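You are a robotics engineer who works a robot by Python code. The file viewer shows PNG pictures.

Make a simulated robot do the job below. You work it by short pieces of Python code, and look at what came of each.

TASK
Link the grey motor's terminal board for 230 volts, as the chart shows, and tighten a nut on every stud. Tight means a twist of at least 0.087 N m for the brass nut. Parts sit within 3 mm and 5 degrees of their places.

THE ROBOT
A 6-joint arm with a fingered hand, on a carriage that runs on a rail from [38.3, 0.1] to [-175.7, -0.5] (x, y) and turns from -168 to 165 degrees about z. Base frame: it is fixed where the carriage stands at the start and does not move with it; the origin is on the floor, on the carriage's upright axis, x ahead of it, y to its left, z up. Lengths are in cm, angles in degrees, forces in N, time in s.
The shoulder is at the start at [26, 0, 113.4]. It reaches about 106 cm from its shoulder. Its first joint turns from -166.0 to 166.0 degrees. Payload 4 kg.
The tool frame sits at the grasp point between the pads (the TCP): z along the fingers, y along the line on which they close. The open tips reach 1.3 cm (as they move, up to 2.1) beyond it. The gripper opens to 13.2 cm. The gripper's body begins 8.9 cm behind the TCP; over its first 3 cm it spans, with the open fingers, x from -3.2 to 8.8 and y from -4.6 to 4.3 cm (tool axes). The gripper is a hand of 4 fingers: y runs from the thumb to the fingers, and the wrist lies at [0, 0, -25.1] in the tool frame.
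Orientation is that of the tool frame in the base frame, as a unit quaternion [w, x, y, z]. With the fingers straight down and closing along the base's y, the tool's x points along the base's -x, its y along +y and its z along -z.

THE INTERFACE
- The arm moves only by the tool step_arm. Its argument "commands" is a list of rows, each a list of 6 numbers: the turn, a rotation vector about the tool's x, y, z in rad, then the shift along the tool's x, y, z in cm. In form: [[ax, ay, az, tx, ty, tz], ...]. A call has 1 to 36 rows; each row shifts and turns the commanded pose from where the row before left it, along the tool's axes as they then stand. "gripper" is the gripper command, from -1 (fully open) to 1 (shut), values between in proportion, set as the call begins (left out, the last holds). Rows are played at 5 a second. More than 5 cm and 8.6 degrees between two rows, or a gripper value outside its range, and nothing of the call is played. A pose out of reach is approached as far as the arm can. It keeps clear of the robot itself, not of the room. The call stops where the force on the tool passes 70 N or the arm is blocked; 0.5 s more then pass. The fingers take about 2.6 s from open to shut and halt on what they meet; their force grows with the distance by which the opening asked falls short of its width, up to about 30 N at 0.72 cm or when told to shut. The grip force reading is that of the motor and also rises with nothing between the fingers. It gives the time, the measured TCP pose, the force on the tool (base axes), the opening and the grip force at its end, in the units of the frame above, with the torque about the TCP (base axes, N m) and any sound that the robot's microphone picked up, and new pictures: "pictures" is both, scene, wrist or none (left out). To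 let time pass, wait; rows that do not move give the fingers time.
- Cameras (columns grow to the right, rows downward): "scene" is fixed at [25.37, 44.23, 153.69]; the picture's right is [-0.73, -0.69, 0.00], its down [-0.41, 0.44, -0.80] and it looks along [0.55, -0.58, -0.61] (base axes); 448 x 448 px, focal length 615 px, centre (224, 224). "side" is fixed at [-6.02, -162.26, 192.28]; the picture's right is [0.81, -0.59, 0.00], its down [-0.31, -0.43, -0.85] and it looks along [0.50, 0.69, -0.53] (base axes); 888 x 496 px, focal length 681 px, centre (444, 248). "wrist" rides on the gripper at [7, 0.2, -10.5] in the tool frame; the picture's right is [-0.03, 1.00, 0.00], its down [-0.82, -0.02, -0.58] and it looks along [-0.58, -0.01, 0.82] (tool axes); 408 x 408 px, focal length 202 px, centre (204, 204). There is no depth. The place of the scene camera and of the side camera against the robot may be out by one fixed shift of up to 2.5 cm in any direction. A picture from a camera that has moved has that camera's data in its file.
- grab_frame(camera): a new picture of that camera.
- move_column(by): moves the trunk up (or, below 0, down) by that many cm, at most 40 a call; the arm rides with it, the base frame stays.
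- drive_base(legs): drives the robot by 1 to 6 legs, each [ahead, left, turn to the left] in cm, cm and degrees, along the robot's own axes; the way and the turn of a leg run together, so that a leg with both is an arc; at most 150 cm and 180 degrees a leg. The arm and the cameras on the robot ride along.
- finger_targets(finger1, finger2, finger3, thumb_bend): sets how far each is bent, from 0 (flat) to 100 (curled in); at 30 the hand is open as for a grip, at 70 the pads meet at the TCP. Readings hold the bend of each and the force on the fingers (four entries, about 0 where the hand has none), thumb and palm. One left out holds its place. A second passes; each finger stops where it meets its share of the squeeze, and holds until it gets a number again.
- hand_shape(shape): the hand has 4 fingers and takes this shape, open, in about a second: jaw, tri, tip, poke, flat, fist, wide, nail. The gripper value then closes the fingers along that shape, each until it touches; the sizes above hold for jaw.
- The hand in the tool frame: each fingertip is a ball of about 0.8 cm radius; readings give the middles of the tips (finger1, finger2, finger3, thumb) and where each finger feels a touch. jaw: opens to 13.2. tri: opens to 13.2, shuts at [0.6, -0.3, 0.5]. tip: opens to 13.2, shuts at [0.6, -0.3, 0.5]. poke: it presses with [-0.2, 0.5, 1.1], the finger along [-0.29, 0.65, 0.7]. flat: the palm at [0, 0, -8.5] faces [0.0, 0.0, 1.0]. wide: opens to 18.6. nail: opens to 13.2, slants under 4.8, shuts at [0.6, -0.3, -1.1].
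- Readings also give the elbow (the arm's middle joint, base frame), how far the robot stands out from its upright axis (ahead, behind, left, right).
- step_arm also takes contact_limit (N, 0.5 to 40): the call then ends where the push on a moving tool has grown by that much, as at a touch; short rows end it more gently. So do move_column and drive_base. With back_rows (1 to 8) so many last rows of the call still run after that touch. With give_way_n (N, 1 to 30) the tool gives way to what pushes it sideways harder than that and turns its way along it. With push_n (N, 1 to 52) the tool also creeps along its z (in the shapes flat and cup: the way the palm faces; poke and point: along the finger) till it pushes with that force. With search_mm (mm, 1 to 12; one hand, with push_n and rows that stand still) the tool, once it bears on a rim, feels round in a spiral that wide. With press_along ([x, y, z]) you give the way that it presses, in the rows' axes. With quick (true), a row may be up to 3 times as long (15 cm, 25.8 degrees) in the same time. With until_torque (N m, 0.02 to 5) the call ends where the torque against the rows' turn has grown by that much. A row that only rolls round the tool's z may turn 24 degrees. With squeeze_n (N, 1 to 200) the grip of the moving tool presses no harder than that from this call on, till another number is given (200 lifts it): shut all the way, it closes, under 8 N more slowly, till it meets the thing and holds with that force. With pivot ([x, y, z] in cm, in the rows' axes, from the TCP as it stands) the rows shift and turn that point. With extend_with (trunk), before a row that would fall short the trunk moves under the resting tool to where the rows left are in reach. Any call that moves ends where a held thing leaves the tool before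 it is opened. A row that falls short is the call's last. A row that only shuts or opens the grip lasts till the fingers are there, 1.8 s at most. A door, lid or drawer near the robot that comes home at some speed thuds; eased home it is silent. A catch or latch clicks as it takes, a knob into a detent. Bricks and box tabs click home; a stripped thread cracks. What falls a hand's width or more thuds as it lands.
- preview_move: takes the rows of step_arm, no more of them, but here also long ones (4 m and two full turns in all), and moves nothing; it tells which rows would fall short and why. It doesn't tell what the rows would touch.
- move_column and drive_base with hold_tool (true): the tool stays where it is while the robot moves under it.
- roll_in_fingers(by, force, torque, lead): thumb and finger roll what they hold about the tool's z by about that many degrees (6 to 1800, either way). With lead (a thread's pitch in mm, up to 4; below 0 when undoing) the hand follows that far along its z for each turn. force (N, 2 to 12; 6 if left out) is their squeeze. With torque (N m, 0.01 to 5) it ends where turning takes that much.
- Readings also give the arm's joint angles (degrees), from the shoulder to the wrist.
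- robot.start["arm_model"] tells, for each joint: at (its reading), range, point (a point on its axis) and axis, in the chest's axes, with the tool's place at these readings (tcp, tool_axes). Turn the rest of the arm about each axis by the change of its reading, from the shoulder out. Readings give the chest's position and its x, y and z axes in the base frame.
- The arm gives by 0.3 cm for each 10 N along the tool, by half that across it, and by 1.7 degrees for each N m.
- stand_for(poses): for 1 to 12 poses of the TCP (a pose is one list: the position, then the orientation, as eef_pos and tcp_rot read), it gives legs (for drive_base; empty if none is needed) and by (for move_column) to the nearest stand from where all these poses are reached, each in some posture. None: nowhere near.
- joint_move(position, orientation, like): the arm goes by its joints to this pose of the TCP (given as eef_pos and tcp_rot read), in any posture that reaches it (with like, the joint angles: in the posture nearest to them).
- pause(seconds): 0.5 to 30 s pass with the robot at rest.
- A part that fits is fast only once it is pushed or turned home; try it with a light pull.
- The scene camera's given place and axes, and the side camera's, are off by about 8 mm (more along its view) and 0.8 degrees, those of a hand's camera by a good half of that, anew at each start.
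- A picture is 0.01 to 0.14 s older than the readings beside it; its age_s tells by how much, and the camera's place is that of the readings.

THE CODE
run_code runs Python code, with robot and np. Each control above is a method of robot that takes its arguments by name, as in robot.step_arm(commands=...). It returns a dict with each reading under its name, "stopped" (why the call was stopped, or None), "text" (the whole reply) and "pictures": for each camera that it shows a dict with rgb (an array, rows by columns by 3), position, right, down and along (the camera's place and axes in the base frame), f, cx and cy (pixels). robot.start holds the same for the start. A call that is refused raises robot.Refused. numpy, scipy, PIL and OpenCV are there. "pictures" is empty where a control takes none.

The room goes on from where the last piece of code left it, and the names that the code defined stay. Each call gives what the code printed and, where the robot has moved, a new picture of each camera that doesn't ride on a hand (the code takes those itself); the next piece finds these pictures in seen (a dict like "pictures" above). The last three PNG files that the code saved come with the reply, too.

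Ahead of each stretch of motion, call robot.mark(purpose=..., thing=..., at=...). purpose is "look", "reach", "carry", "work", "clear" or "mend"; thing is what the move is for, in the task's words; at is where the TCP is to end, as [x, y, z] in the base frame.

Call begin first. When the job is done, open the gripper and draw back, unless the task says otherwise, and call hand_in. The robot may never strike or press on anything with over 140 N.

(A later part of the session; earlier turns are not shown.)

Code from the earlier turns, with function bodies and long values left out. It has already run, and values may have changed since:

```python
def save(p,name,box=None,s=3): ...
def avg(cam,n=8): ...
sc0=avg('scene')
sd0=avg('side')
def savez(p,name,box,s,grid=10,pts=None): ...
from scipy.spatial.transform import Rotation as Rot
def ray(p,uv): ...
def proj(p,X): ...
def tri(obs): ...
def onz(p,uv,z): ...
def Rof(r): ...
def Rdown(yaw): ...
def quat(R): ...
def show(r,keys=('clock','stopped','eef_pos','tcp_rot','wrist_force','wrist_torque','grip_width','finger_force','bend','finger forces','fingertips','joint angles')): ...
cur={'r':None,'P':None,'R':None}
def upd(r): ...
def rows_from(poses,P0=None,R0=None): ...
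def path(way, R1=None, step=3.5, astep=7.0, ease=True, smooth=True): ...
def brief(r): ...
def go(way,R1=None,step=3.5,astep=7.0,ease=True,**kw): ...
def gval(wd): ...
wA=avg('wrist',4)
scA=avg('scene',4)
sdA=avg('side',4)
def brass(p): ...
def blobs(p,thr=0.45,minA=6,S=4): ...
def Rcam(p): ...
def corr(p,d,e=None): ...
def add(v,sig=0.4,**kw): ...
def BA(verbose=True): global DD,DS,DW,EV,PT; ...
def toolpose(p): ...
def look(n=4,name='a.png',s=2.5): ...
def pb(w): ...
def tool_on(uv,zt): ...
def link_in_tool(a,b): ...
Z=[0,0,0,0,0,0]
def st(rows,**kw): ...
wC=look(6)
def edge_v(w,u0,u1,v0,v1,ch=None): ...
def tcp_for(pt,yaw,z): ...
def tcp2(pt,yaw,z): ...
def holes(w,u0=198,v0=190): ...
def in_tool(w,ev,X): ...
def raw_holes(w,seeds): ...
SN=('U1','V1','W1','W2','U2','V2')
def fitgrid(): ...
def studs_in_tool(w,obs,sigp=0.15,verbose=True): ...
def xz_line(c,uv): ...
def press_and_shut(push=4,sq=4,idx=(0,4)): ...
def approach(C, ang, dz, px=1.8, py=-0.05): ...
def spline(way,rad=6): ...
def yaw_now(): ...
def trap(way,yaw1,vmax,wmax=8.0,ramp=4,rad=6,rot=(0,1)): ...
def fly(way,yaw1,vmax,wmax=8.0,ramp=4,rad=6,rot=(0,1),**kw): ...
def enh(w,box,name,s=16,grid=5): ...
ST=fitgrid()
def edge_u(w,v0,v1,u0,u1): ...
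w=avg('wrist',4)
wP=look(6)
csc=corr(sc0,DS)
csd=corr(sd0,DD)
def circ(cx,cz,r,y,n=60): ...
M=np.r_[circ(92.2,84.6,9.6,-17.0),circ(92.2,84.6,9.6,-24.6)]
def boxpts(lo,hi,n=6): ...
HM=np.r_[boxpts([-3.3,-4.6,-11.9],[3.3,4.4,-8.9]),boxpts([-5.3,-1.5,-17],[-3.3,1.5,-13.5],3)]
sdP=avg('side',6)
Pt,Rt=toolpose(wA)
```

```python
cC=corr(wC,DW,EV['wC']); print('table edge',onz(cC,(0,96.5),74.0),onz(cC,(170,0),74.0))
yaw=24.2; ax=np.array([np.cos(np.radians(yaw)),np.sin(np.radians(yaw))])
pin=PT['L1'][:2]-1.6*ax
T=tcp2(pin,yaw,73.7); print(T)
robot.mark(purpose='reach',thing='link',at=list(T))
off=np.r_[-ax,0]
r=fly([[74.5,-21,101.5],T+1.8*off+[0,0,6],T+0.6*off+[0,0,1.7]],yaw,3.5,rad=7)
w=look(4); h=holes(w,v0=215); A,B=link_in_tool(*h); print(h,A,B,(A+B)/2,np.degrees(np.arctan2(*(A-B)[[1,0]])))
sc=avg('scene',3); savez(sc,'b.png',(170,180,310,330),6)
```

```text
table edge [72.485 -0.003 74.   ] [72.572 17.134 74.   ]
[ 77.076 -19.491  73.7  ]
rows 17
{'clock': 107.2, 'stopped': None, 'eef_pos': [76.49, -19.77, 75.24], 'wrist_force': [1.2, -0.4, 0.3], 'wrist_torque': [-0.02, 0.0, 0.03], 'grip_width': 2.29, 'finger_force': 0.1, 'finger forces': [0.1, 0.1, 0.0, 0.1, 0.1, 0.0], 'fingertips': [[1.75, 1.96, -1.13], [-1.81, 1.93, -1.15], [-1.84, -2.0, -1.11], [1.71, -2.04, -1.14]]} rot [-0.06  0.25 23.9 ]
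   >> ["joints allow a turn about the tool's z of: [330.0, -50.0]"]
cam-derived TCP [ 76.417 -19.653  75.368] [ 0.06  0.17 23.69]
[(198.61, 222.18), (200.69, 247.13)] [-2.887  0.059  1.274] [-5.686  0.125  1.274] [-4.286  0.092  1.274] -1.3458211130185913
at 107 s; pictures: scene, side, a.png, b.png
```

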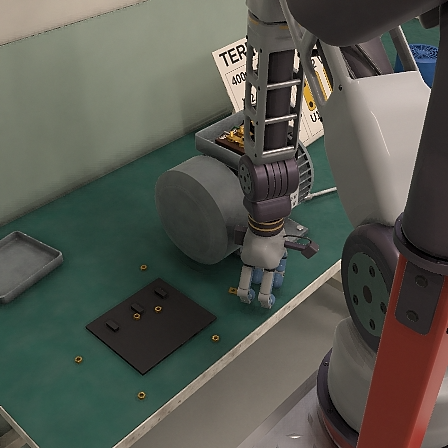

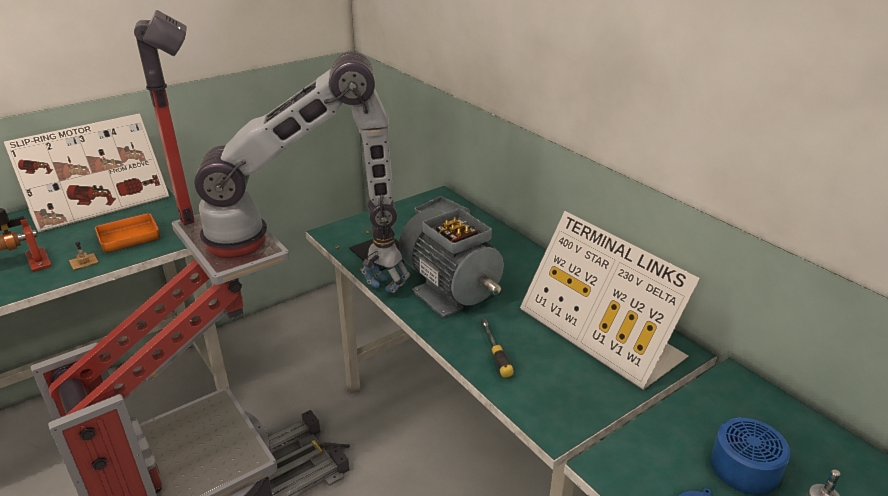

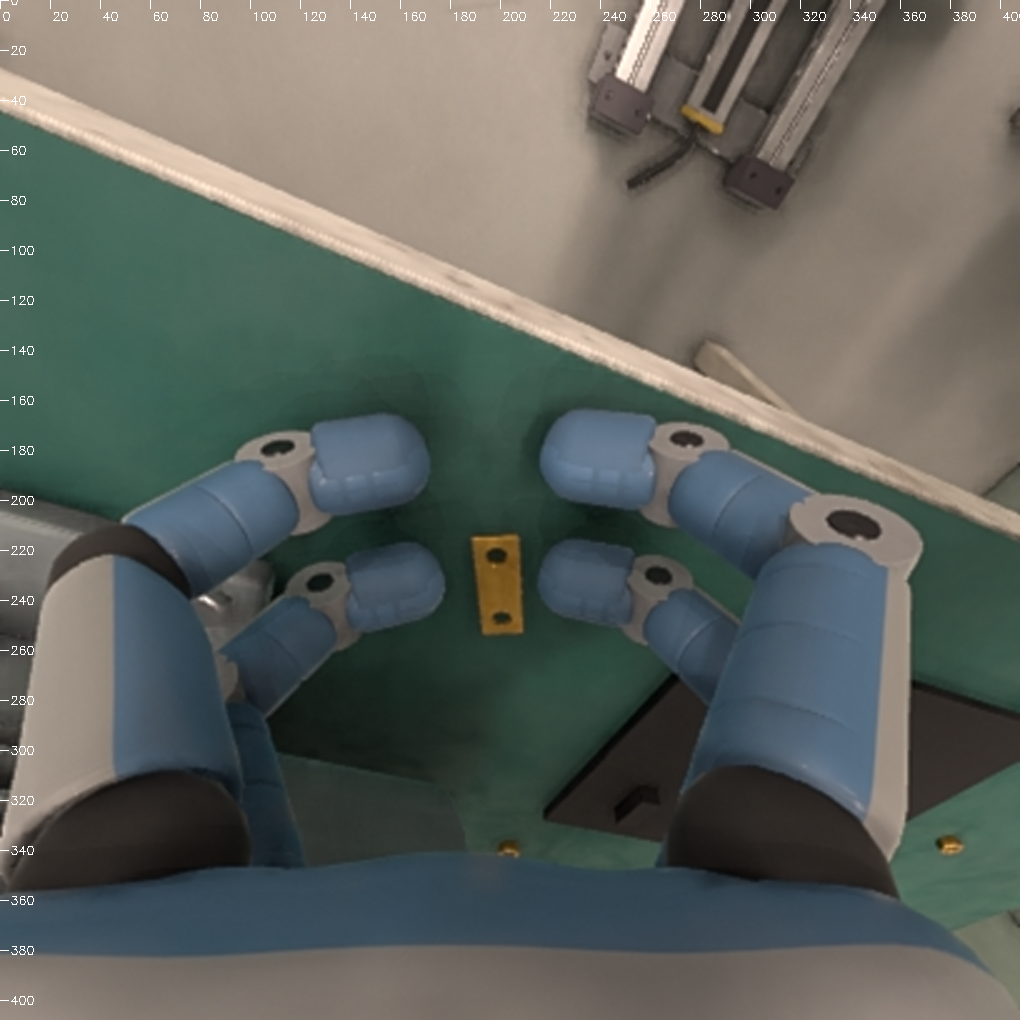

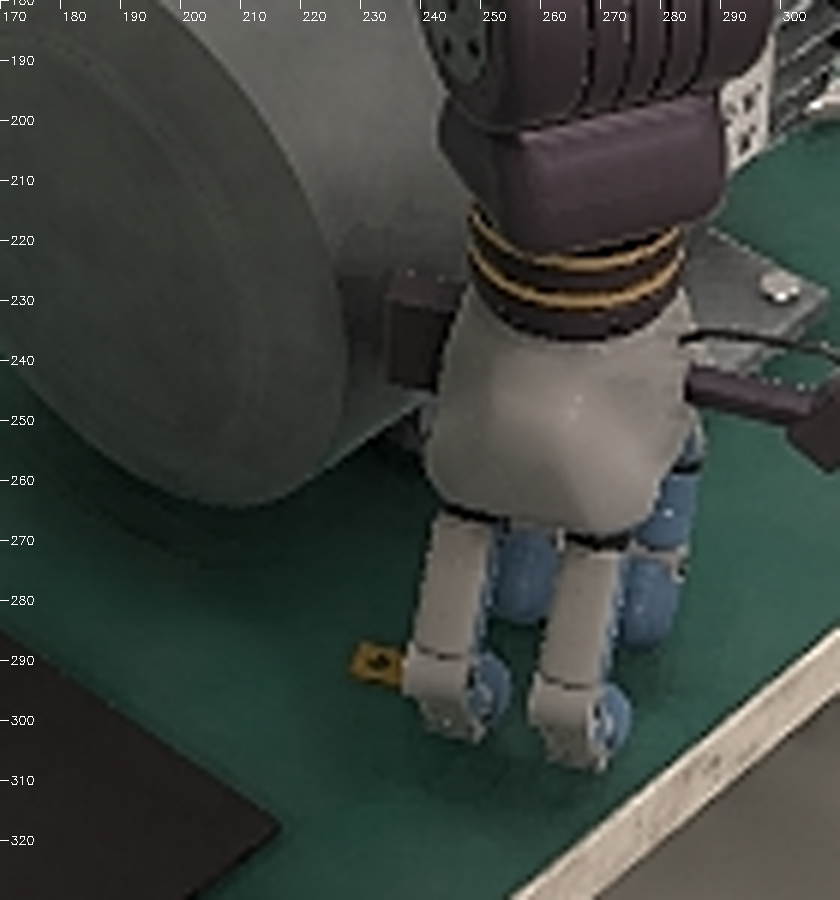

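```python
C=(A+B)/2; ang=np.arctan2(*(A-B)[[1,0]]); R_=Rot.from_rotvec([0,0,ang]); t=np.array([C[0],C[1],0])-R_.apply([-3.45,-0.02,0]); print(t)
r=st([[0,0,ang,t[0]*.7,t[1],0.7],[0,0,0,t[0]*.3,0,0.65]],contact_limit=3)
if not r['stopped']:
    r=press_and_shut(idx=(1,2))
    w=avg('wrist',3); savez(w,'a.png',(140,160,260,280),7)
    if min(r['finger forces'][1],r['finger forces'][2])>2.4:
        robot.mark(purpose='carry',thing='link',at=list(cur['P']+3.0*off))
        r=st([[0,0,0,0.3,0,-0.17],[0,0,0,0.8,0,0],[0,0,0,1.0,0,0],[0,0,0,0.7,0,0],[0,0,0,0.3,0,0.02]])
        w=avg('wrist',4); savez(w,'b.png',(140,160,260,280),7)
```

```text
[-0.837  0.031  0.   ]
{'clock': 108.2, 'stopped': None, 'eef_pos': [77.38, -19.55, 74.13], 'wrist_force': [-0.2, 0.1, 0.3], 'wrist_torque': [-0.01, 0.01, 0.0], 'grip_width': 2.29, 'finger_force': 0.0, 'finger forces': [0.1, 0.1, 0.0, 0.0, 0.0, 0.0], 'fingertips': [[1.75, 1.96, -1.13], [-1.81, 1.93, -1.15], [-1.84, -2.0, -1.11], [1.71, -2.04, -1.14]]} rot [-0.06  0.25 25.18]
   >> ["joints allow a turn about the tool's z of: [330.0, -50.0]"]
{'clock': 109.4, 'stopped': None, 'eef_pos': [77.35, -19.44, 73.81], 'wrist_force': [-0.1, -0.8, 1.9], 'wrist_torque': [-0.01, -0.01, 0.02], 'grip_width': 2.31, 'finger_force': 0.1, 'finger forces': [0.4, 0.4, 0.7, 0.0, 0.3, 0.0], 'fingertips': [[1.75, 1.96, -1.13], [-1.81, 1.93, -1.15], [-1.84, -2.0, -1.11], [1.71, -2.04, -1.14]]} rot [-0.06  0.25 25.18]
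   >> ['mean force: [-0.23, -0.04, 0.24]', 'touch: [[1.61, 1.77, -0.34], [-2.06, 1.89, -0.26], [-1.98, -1.78, -0.23], -]', "joints allow a turn about the tool's z of: [340.0, -60.0]"]
{'clock': 111.7, 'stopped': None, 'eef_pos': [77.38, -19.43, 73.8], 'wrist_force': [0.3, 0.0, 8.1], 'wrist_torque': [0.07, -0.15, 0.03], 'grip_width': 0.31, 'finger_force': 4.6, 'finger forces': [0.1, 7.1, 7.5, 0.0, 0.0, 0.1], 'fingertips': [[1.76, 0.49, -1.21], [-1.82, 1.28, -1.15], [-1.78, -1.2, -1.08], [1.8, -0.65, -1.14]]} rot [-0.09  0.14 25.18]
   >> ['mean force: [-0.13, -0.15, 4.31]', 'touch: [-, [-1.72, 0.94, -0.44], [-1.9, -0.8, -0.36], -]', "joints allow a turn about the tool's z of: [340.0, -70.0]"]
{'clock': 113.0, 'stopped': None, 'eef_pos': [74.59, -20.83, 73.72], 'wrist_force': [1.0, -0.6, 3.9], 'wrist_torque': [-0.02, -0.03, 0.03], 'grip_width': 0.27, 'finger_force': 3.9, 'finger forces': [0.0, 5.7, 5.7, 0.0, 0.0, 0.1], 'fingertips': [[1.76, 0.49, -1.21], [-1.82, 1.28, -1.15], [-1.78, -1.2, -1.08], [1.8, -0.65, -1.14]]} rot [ 0.11 -0.02 25.18]
   >> ['touch: [-, [-1.82, 0.7, -0.38], [-1.82, -0.76, -0.36], -]', "joints allow a turn about the tool's z of: [360.0, -90.0]"]
at 113 s; pictures: scene, side, a.png, b.png
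```

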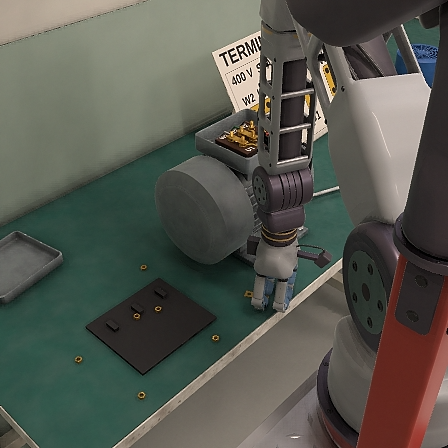

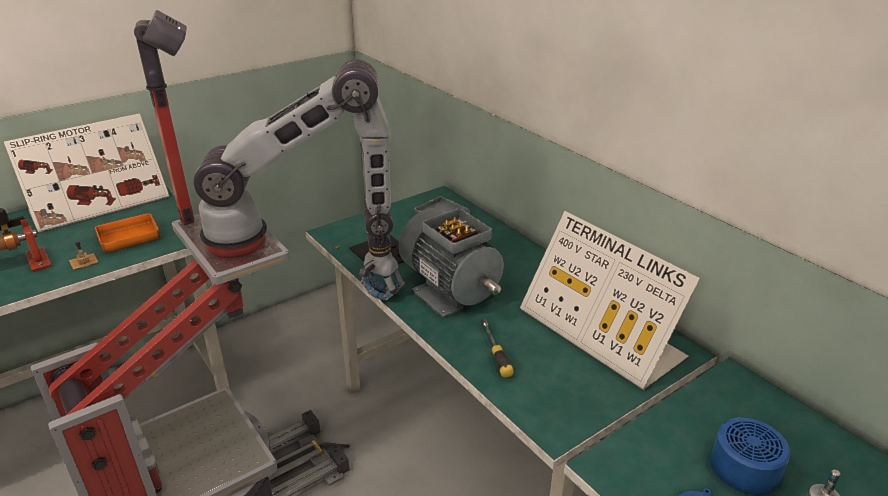

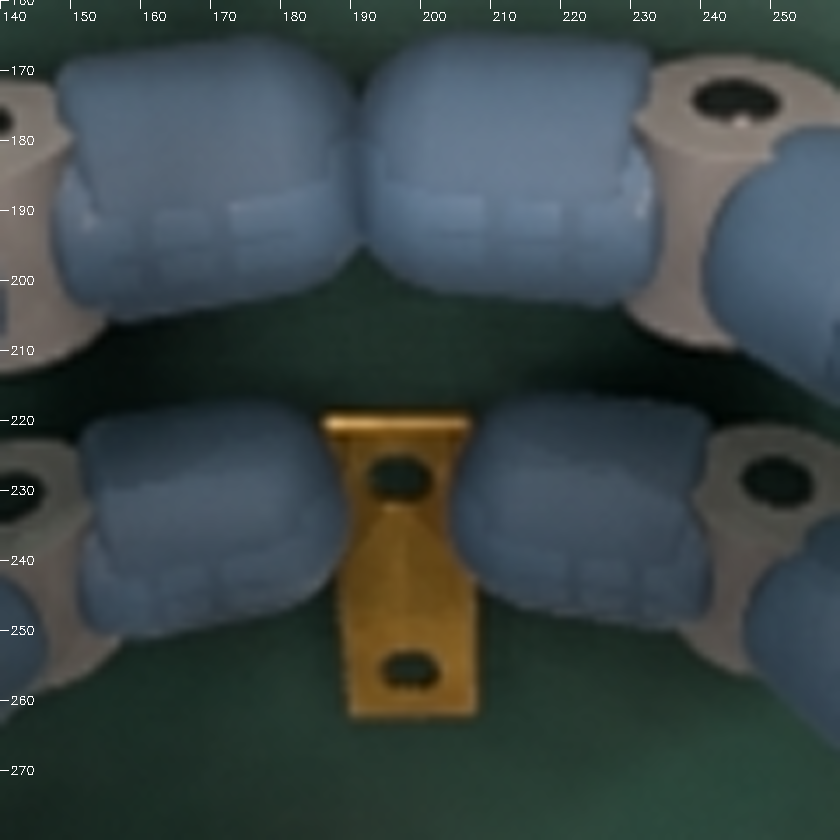

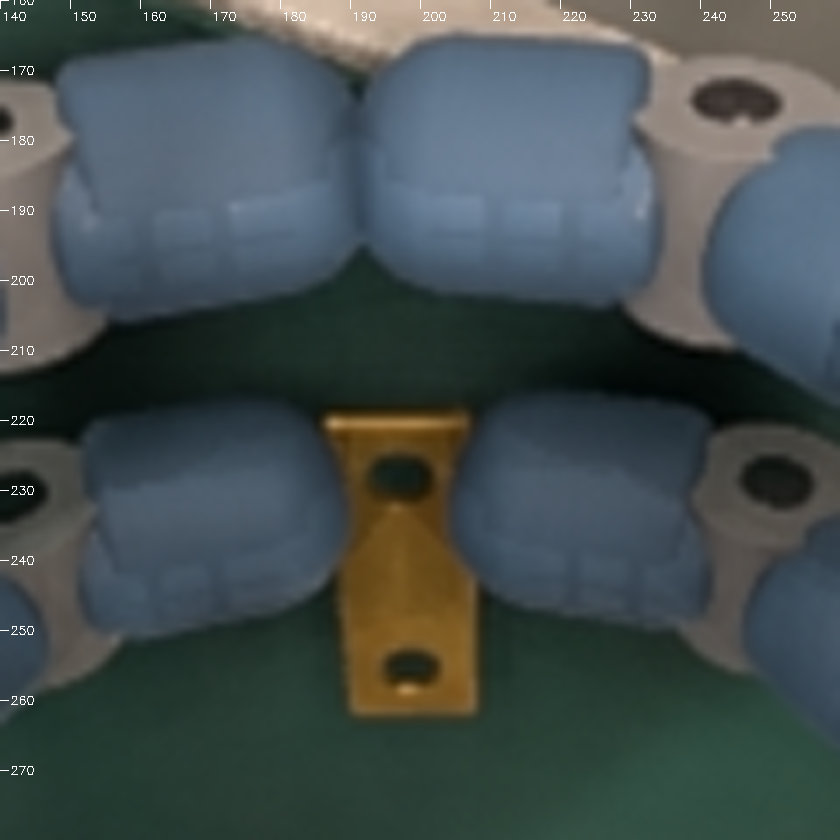

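```python
h=holes(w,v0=235); A,B=[tool_on(x,-0.31) for x in h]; C=(A+B)/2; print(C)
robot.mark(purpose='reach',thing='link',at=list(cur['P']-1.65*off))
dx=C[0]+1.8
r=st([Z,[0,0,0,0,0,-0.15],[0,0,0,dx*.3,0,-0.2],[0,0,0,dx*.45,0,0],[0,0,0,dx*.25,0,0.12]],gripper=gval(2.3))
w=avg('wrist',3); h=holes(w,v0=225); A,B=link_in_tool(*h); print(A,B,(A+B)/2); savez(w,'a.png',(140,160,260,280),7)
```

```text
[-3.453  0.025 -0.31 ]
{'clock': 115.0, 'stopped': None, 'eef_pos': [75.96, -20.25, 73.79], 'wrist_force': [0.4, -0.1, -0.3], 'wrist_torque': [0.01, -0.01, 0.03], 'grip_width': 2.41, 'finger_force': 0.0, 'finger forces': [0.0, 0.0, 0.0, 0.0, 0.0, 0.0], 'fingertips': [[1.88, 1.91, -1.06], [-1.77, 1.95, -1.11], [-1.73, -2.02, -1.12], [1.85, -1.99, -1.11]]} rot [ 0.14  0.09 25.18]
   >> ["joints allow a turn about the tool's z of: [360.0, -150.0]"]
[-0.391  0.079 -0.288] [-3.191  0.066 -0.288] [-1.791  0.073 -0.288]
at 115 s; pictures: scene, side, a.png
```

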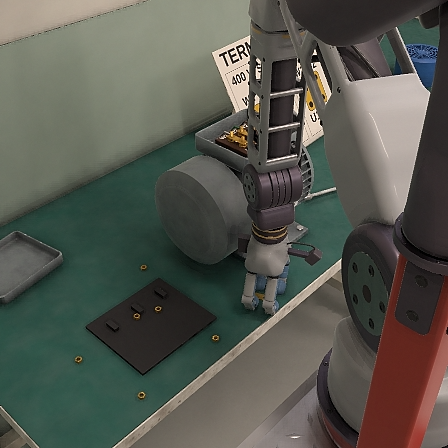

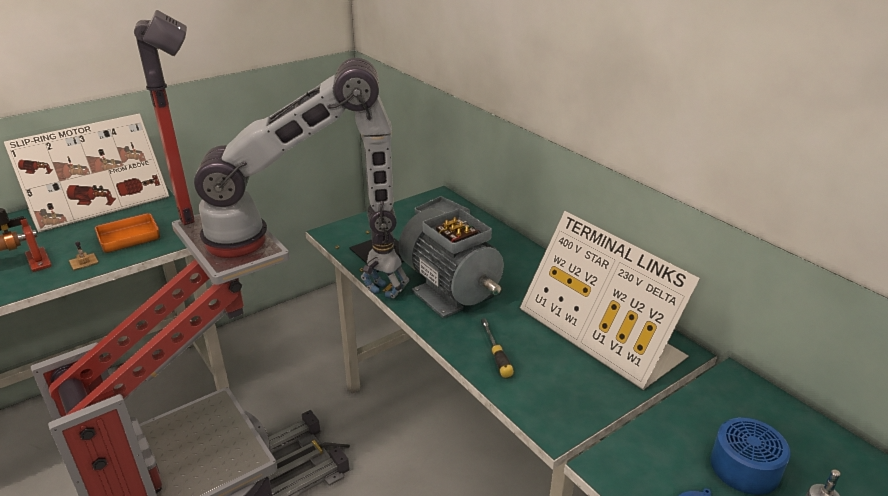

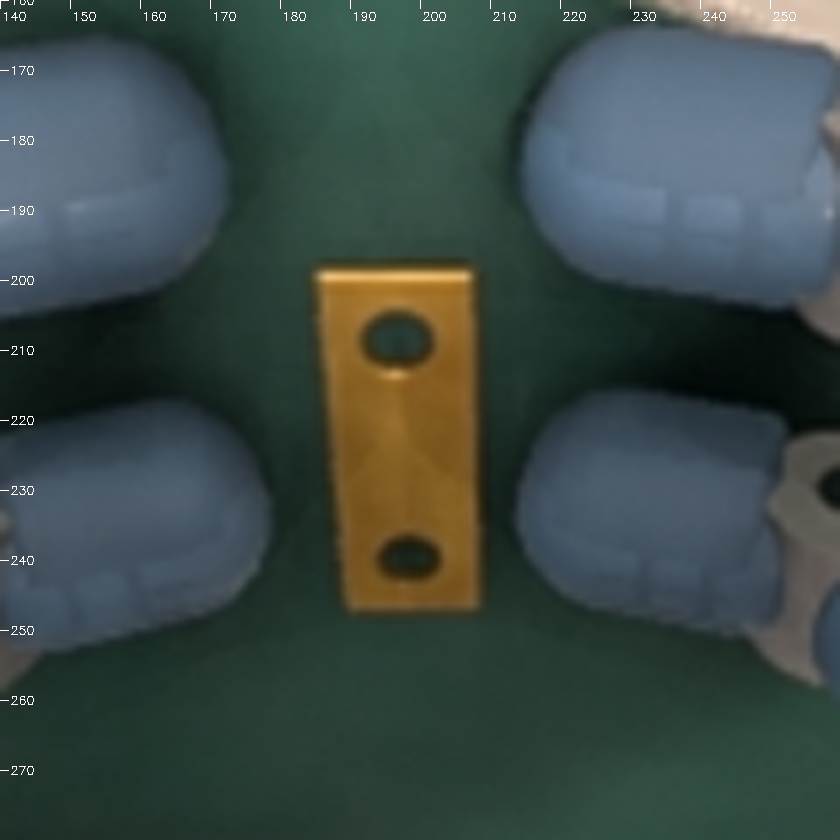

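```python
r=press_and_shut(idx=(1,2))
robot.mark(purpose='carry',thing='link',at=[90.6,-35.6,96.4])
if min(r['finger forces'][1],r['finger forces'][2])>2.4:
    r=st([[0,0,0,0,0,-0.5]]+[[0,0,0,0,0,-0.75]]*3)
    w5=avg('wrist',8); savez(w5,'b.png',(140,160,260,280),7); h=holes(w5,v0=225); print(h,link_in_tool(*h),[tool_on(x,-0.31) for x in h])
```

```text
{'clock': 116.3, 'stopped': None, 'eef_pos': [75.84, -20.06, 73.75], 'wrist_force': [-0.3, -1.1, 3.7], 'wrist_torque': [0.01, -0.04, -0.03], 'grip_width': 2.35, 'finger_force': 0.2, 'finger forces': [0.7, 0.8, 1.7, 0.0, 1.0, 0.0], 'fingertips': [[1.78, 1.97, -1.11], [-1.77, 1.95, -1.11], [-1.73, -2.02, -1.12], [1.83, -1.93, -1.11]]} rot [ 0.14  0.09 25.18]
   >> ['mean force: [-0.18, 0.11, 2.7]', 'touch: [[1.81, 1.68, -0.33], [-1.89, 1.68, -0.37], [-1.93, -1.76, -0.36], [1.77, -1.93, -0.25]]', "joints allow a turn about the tool's z of: [360.0, -160.0]"]
{'clock': 118.7, 'stopped': 'stopped in row 7: the held thing left the tool; the commanded pose is now the measured one', 'eef_pos': [75.83, -20.04, 73.75], 'wrist_force': [1.2, -0.2, 0.6], 'wrist_torque': [0.0, -0.03, 0.0], 'grip_width': 0.31, 'finger_force': 3.8, 'finger forces': [0.0, 3.7, 3.8, 0.0, 0.1, 0.0], 'fingertips': [[1.76, 0.51, -1.11], [-1.82, 1.24, -1.09], [-1.84, -1.19, -1.14], [1.81, -0.77, -1.08]]} rot [ 0.14  0.09 25.18]
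   >> ['mean force: [-0.18, 0.03, 3.89]', 'touch: [-, [-1.77, 0.74, -0.42], [-1.83, -0.76, -0.37], -]', "joints allow a turn about the tool's z of: [360.0, -190.0]", 'stopped in row 7: the held thing left the tool; the commanded pose is now the measured one']
{'clock': 119.9, 'stopped': None, 'eef_pos': [75.97, -20.16, 76.43], 'wrist_force': [0.0, -0.1, 0.3], 'wrist_torque': [-0.04, 0.04, 0.02], 'grip_width': 0.31, 'finger_force': 3.6, 'finger forces': [0.0, 3.3, 3.3, 0.1, 0.0, 0.0], 'fingertips': [[1.76, 0.51, -1.11], [-1.82, 1.24, -1.09], [-1.84, -1.19, -1.14], [1.81, -0.77, -1.08]]} rot [-0.2   0.16 25.29]
   >> ['touch: [-, [-1.83, 0.65, -0.36], [-1.85, -0.65, -0.43], -]', "joints allow a turn about the tool's z of: [330.0, -40.0]"]
[(195.73, 209.35), (197.51, 240.63)] (array([-0.379,  0.01 , -0.406]), array([-3.179,  0.002, -0.406])) [array([-0.451,  0.003, -0.31 ]), array([-3.277, -0.005, -0.31 ])]
at 120 s; pictures: scene, side, b.png
```

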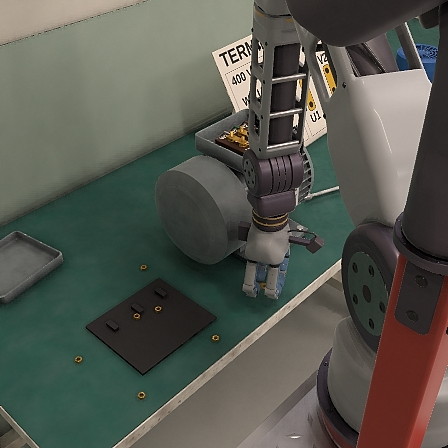

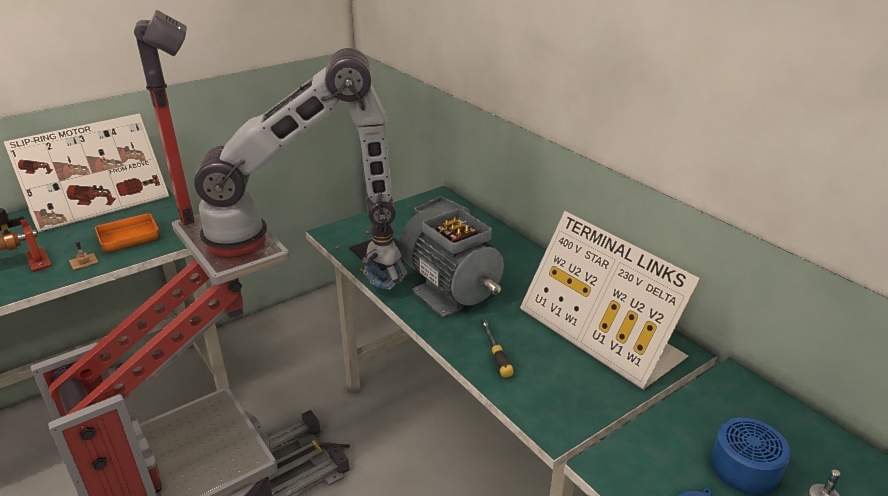

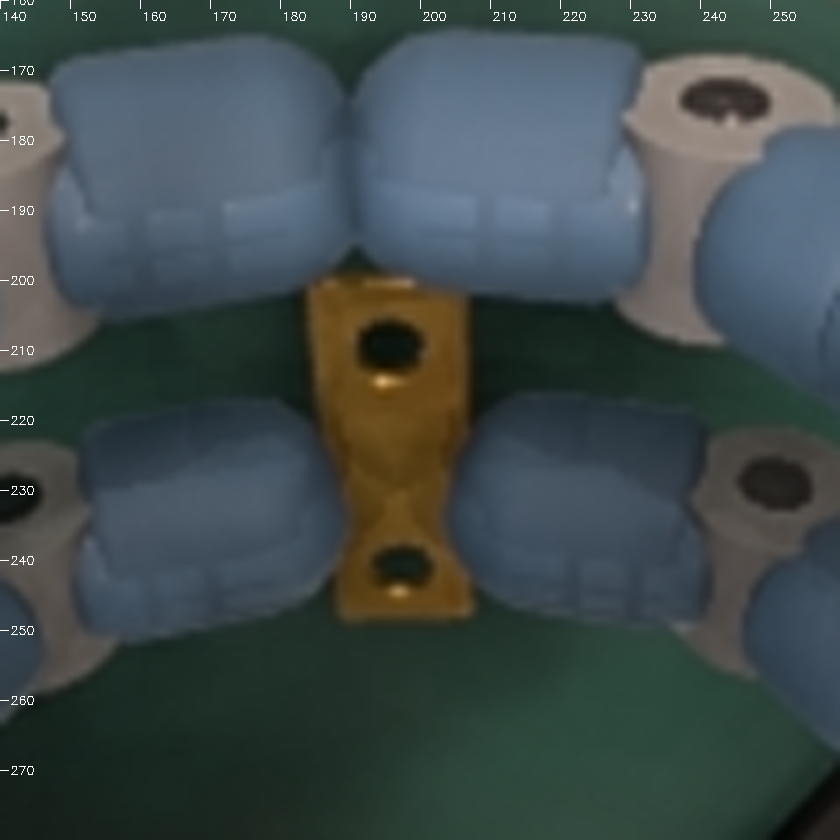

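```python
r=fly([[76.5,-20.5,100.5],[84.5,-35.6,99.8]],0,1.5,rad=7)
w=look(8); wQ=w; savez(w,'b.png',(165,195,275,300),10,grid=5); h=holes(w,v0=225); print(h)
c=corr(w,DW); print({k:proj(c,ST[k]).round(1) for k in SN})
```

```text
rows 29
{'clock': 126.0, 'stopped': None, 'eef_pos': [84.43, -35.59, 99.8], 'wrist_force': [-0.4, -0.4, -0.2], 'wrist_torque': [-0.01, -0.01, 0.0], 'grip_width': 0.31, 'finger_force': 4.2, 'finger forces': [0.0, 3.2, 3.2, 0.0, 0.0, 0.0], 'fingertips': [[1.76, 0.51, -1.11], [-1.82, 1.24, -1.09], [-1.84, -1.19, -1.14], [1.81, -0.77, -1.08]]} rot [ 0.69  0.   -0.23]
   >> ['touch: [-, [-1.78, 0.67, -0.36], [-1.79, -0.76, -0.39], -]', "joints allow a turn about the tool's z of: [300.0, -40.0]"]
cam-derived TCP [ 84.494 -35.763  99.769] [ 0.59  0.08 -0.42]
[(195.47, 209.34), (195.24, 240.93)]
{'U1': array([261.9, 240.6]), 'V1': array([231.4, 241.6]), 'W1': array([200.9, 242.5]), 'W2': array([258.1, 260.6]), 'U2': array([230. , 261.4]), 'V2': array([202. , 262.3])}
at 126 s; pictures: scene, side, a.png, b.png
```

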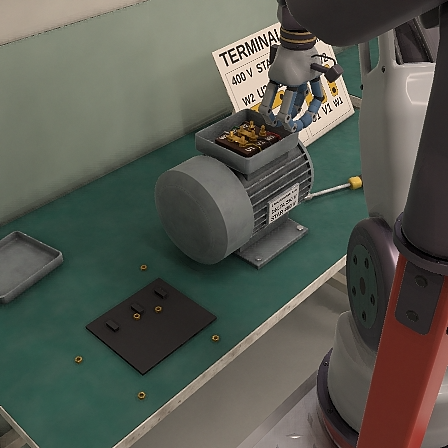

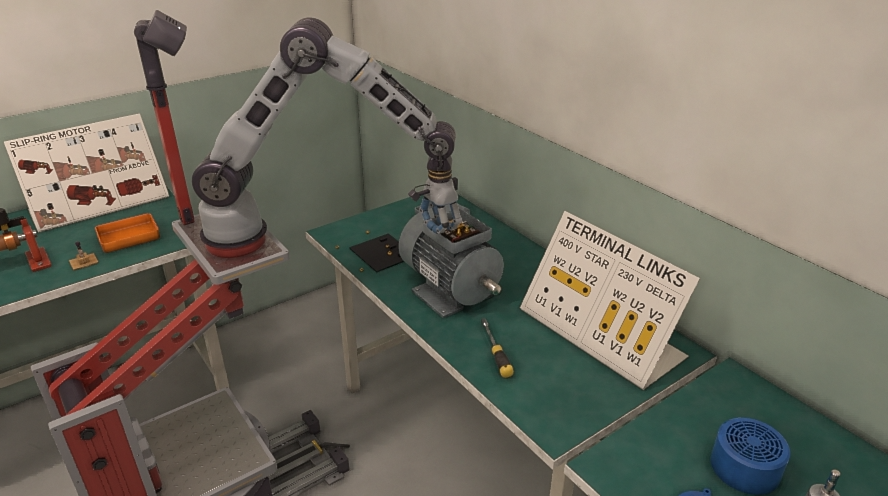

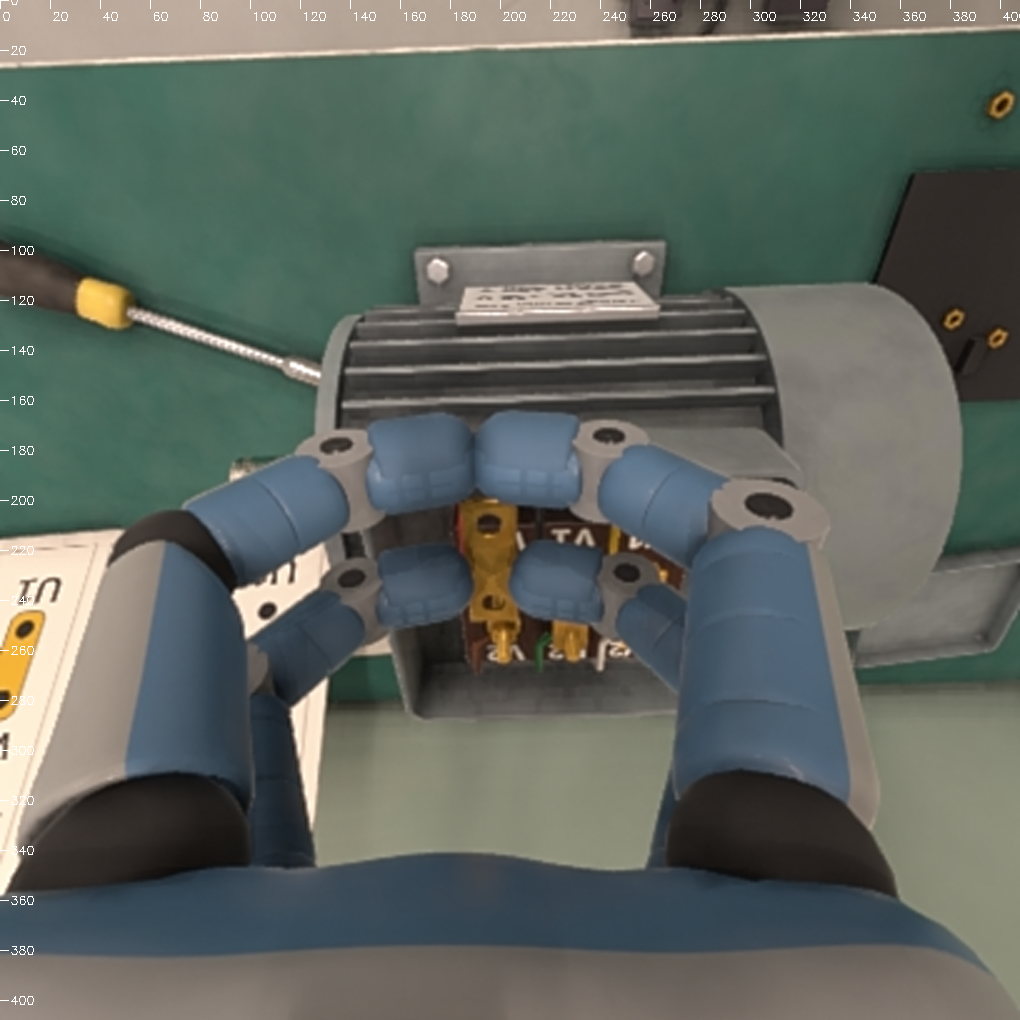

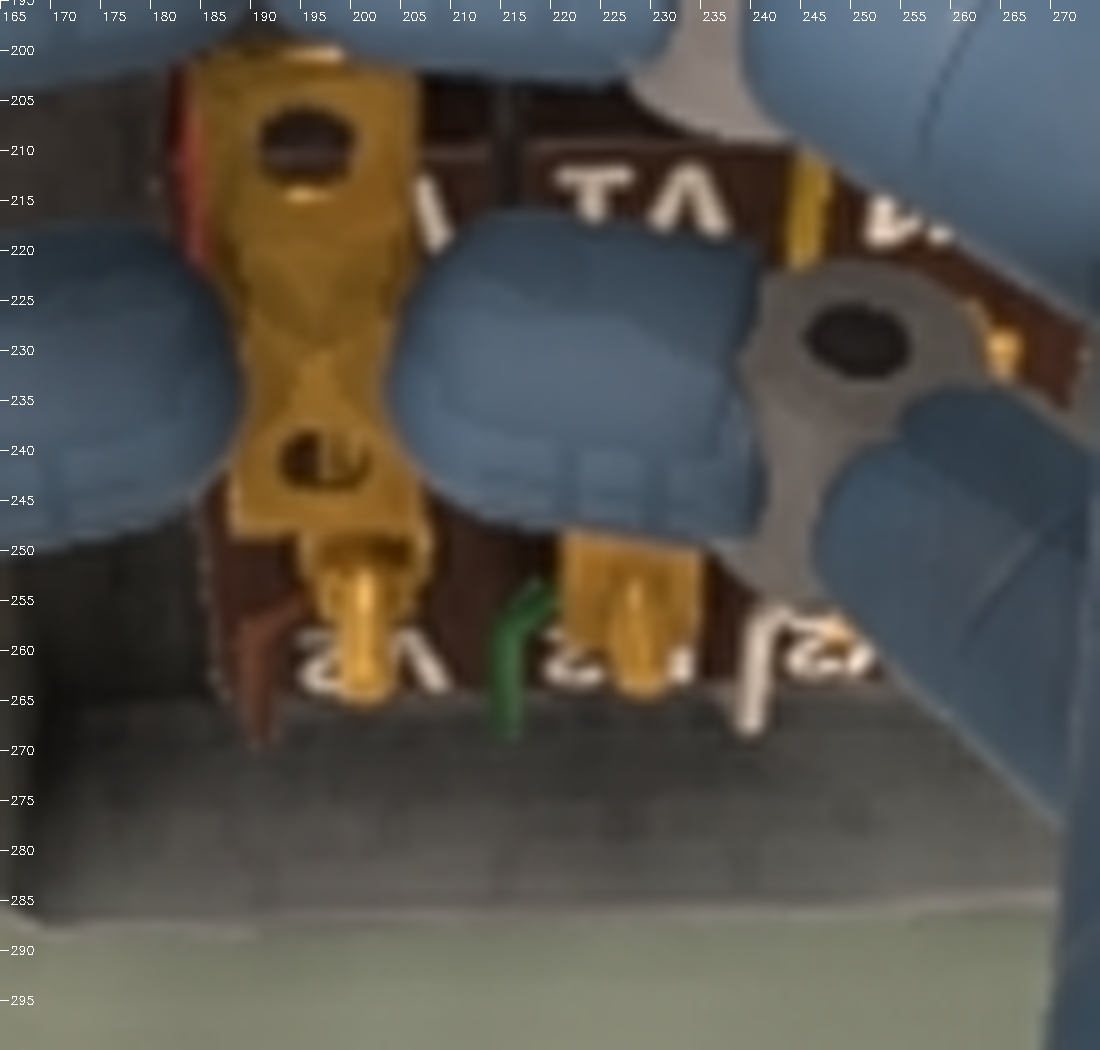

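```python
o=studs_in_tool(wQ,dict(V2=(201.1,264.2),U2=(229.0,263.2)),sigp=0.2); print(o['W1'],o['V2'])
HA,HB=tool_on((195.6,209.35),-0.36),tool_on((197.45,240.7),-0.36); print(HA,HB)
mid=(o['W1']+o['V2'])/2; hm=(HA+HB)/2
Pt,Rt=toolpose(wQ); Rt=Rt*Rot.identity()
# stud middle in the frame of the present reading, then the level pose that puts the holes over it
Rm=Rot.concatenate([Rt,cur['R']]).mean(); Sm=cur['P']+Rm.apply(mid); Rg=Rdown(-0.13+0.15)
goal=Sm+[0,0,0.6+0.1]-Rg.apply(hm); print(goal)
cur['R']=Rm
r=fly([goal+[-1.5,0,1.6],goal],0.02,1.3,ramp=2,rad=3)
w=avg('wrist',10); wR=w; savez(w,'a.png',(165,185,275,270),11,grid=5)
c=corr(w,DW); print({k:proj(c,ST[k]).round(1) for k in SN})
```

```text
e [-0.134  0.09  -0.099  0.02   0.033  0.024] res [-0.06 -0.11  0.08  0.07]
[-6.453  0.013  2.306] [-9.253  0.027  2.3  ]
[-0.413 -0.002 -0.36 ] [-3.233 -0.006 -0.36 ]
[ 90.459 -35.586  97.832]
rows 7
{'clock': 127.9, 'stopped': None, 'eef_pos': [90.45, -35.69, 97.75], 'wrist_force': [0.0, -0.1, -0.4], 'wrist_torque': [0.01, -0.05, -0.01], 'grip_width': 0.31, 'finger_force': 4.0, 'finger forces': [0.1, 3.2, 3.2, 0.1, 0.0, 0.1], 'fingertips': [[1.76, 0.51, -1.11], [-1.82, 1.24, -1.09], [-1.84, -1.19, -1.14], [1.81, -0.77, -1.08]]} rot [-0.34  0.23  0.34]
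   >> ['touch: [-, [-1.76, 0.61, -0.4], [-1.78, -0.7, -0.38], -]', "joints allow a turn about the tool's z of: [290.0, -40.0]"]
{'U1': array([281.9, 201.5]), 'V1': array([239.9, 202.2]), 'W1': array([198., 203.]), 'W2': array([274.4, 232.4]), 'U2': array([236.8, 233. ]), 'V2': array([199.5, 233.5])}
at 128 s; pictures: scene, side, a.png
```

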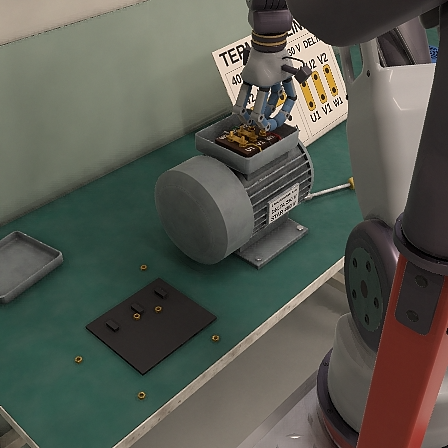

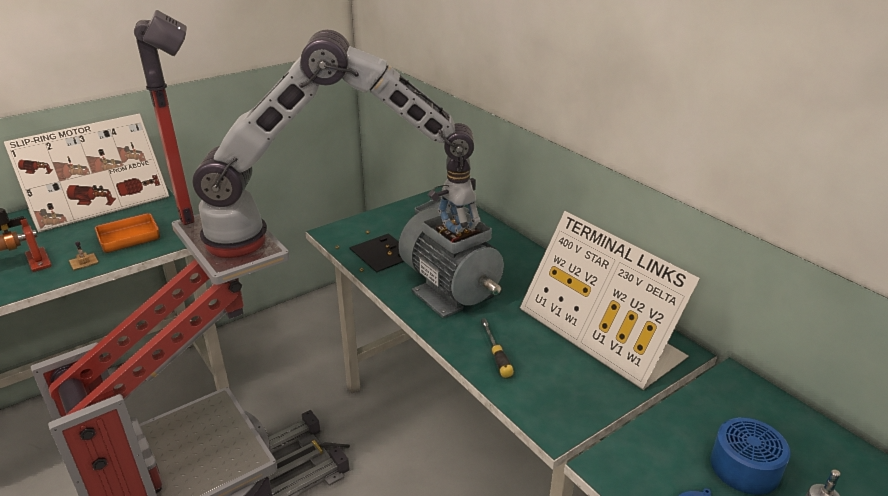

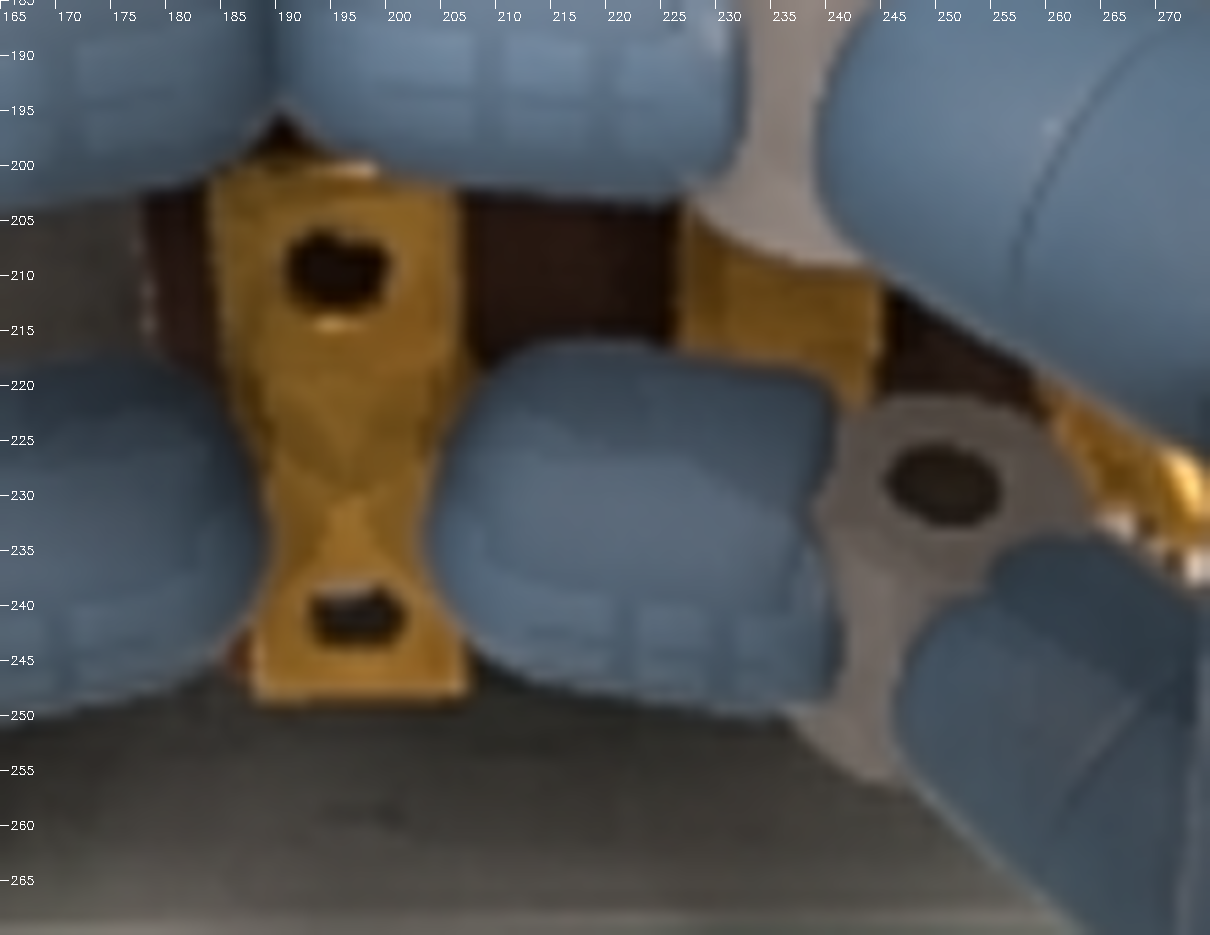

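```python
im=dict(wR); im['rgb']=np.clip(wR['rgb']*2.2,0,255); savez(im,'a.png',(180,195,215,252),18,grid=5); savez(wR,'b.png',(255,210,295,250),20,grid=5); savez(wR,'c.png',(0,0,408,408),2.5,grid=20)
print(edge_u(wR,211,215,222,232),edge_u(wR,212,216,241,250))
```

```text
226.67332713754647 245.3654949784792
at 128 s; pictures: a.png, b.png, c.png
```

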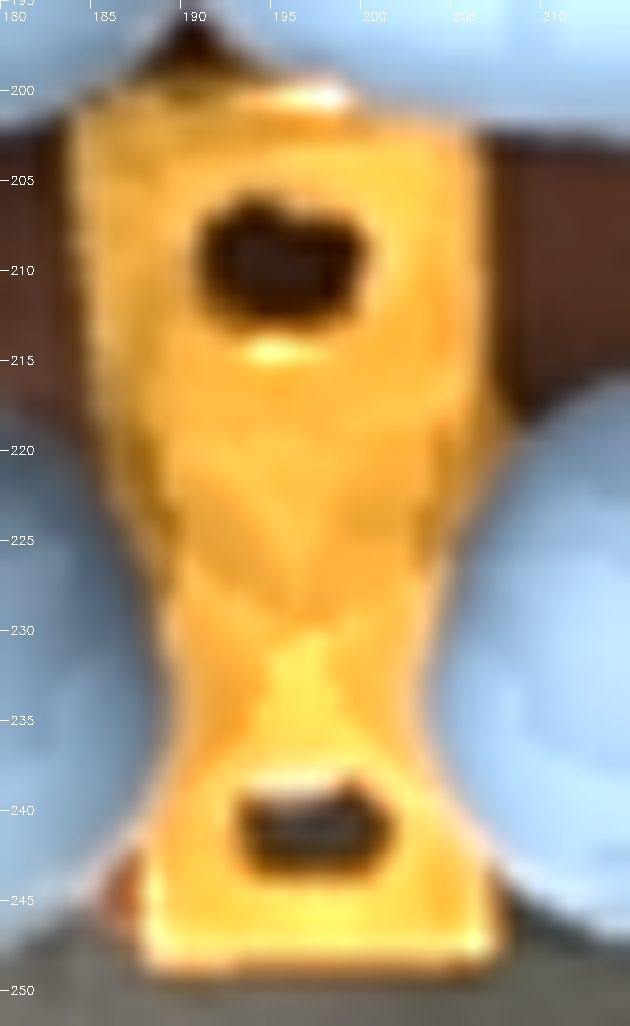

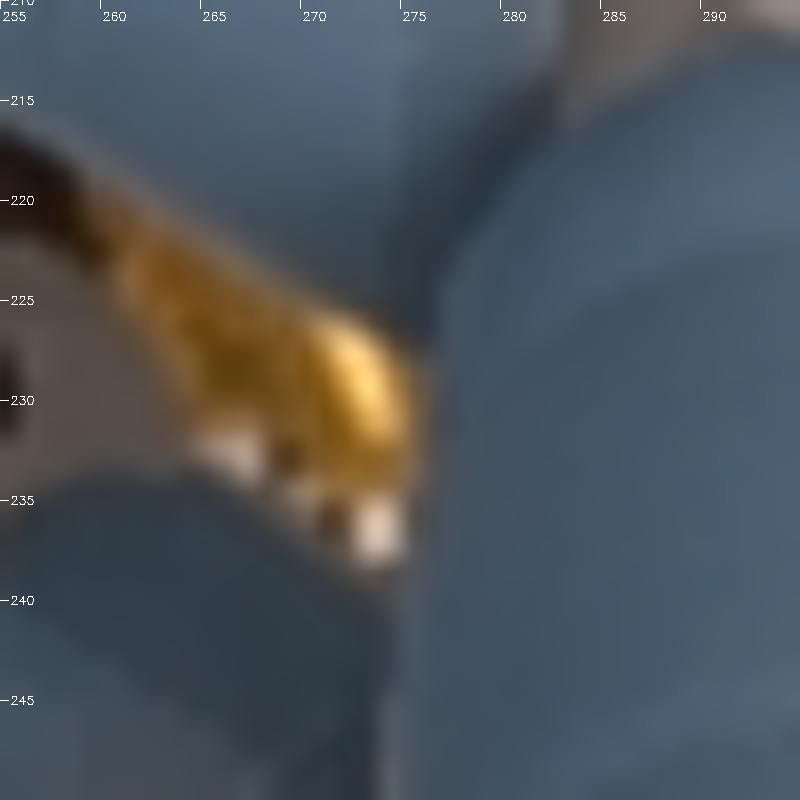

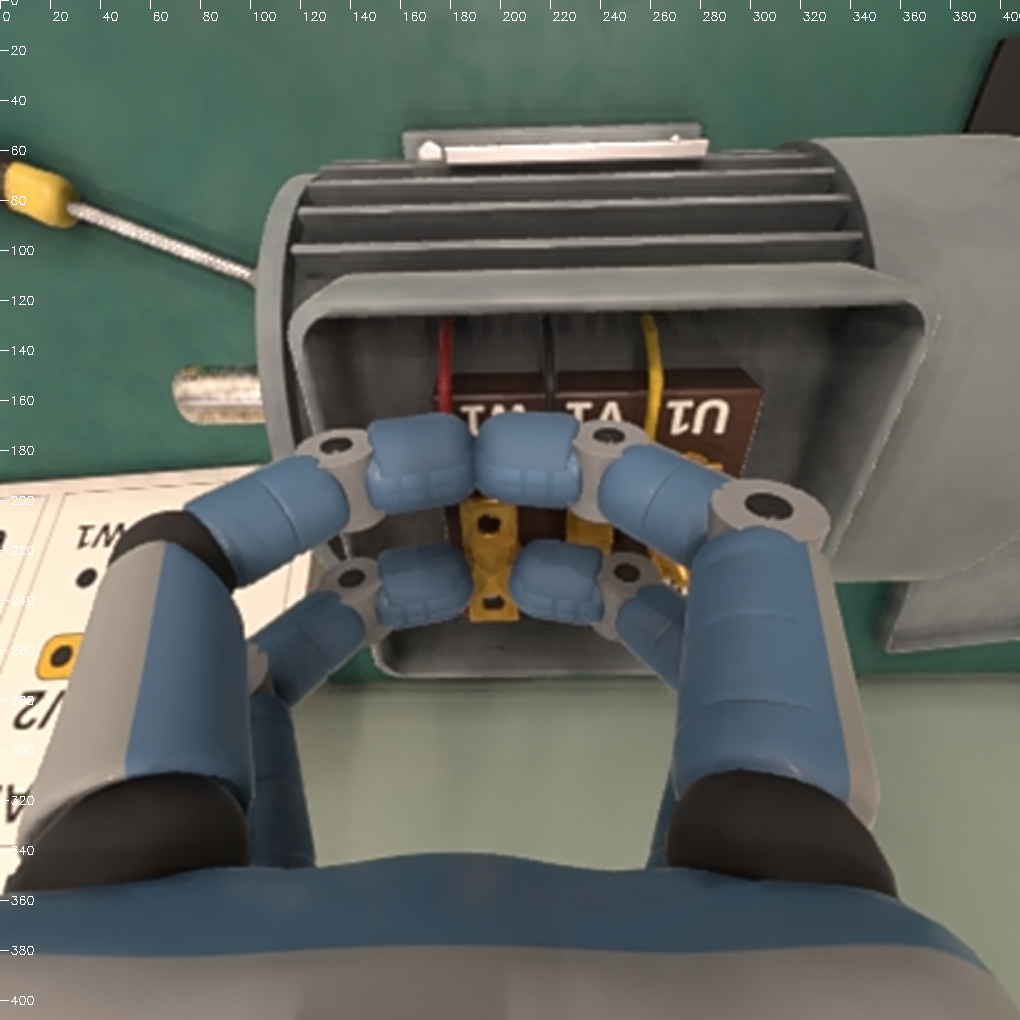

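```python
o=studs_in_tool(wR,dict(W1=(197.8,204.2),W2=(273.2,233.0)),sigp=0.15); print(o['W1'],o['V2'])
d=(o['W1']+o['V2'])/2-hm; print(d)
r=st([[0,0,0,d[0],d[1],d[2]-0.1-0.2]])
w=avg('wrist',10); wS=w; im=dict(w); im['rgb']=np.clip(w['rgb']*1.7,0,255); savez(im,'a.png',(180,195,215,252),18,grid=5); savez(w,'b.png',(215,195,295,250),14,grid=5)
```

```text
e [-0.152  0.023  0.084  0.032  0.004  0.004] res [-0.08 -0.1   0.09  0.09]
[-0.616  0.105  0.499] [-3.416  0.096  0.488]
[-0.193  0.104  0.854]
{'clock': 128.4, 'stopped': None, 'eef_pos': [90.64, -35.55, 97.13], 'wrist_force': [-0.8, -0.3, 0.0], 'wrist_torque': [0.04, -0.02, -0.02], 'grip_width': 0.31, 'finger_force': 4.1, 'finger forces': [0.0, 3.2, 3.2, 0.0, 0.0, 0.1], 'fingertips': [[1.76, 0.51, -1.11], [-1.82, 1.24, -1.09], [-1.84, -1.19, -1.14], [1.81, -0.77, -1.08]]} rot [-0.34  0.23  0.34]
   >> ['touch: [-, [-1.79, 0.74, -0.4], [-1.82, -0.69, -0.35], -]', "joints allow a turn about the tool's z of: [290.0, -40.0]"]
at 128 s; pictures: scene, side, a.png, b.png
```

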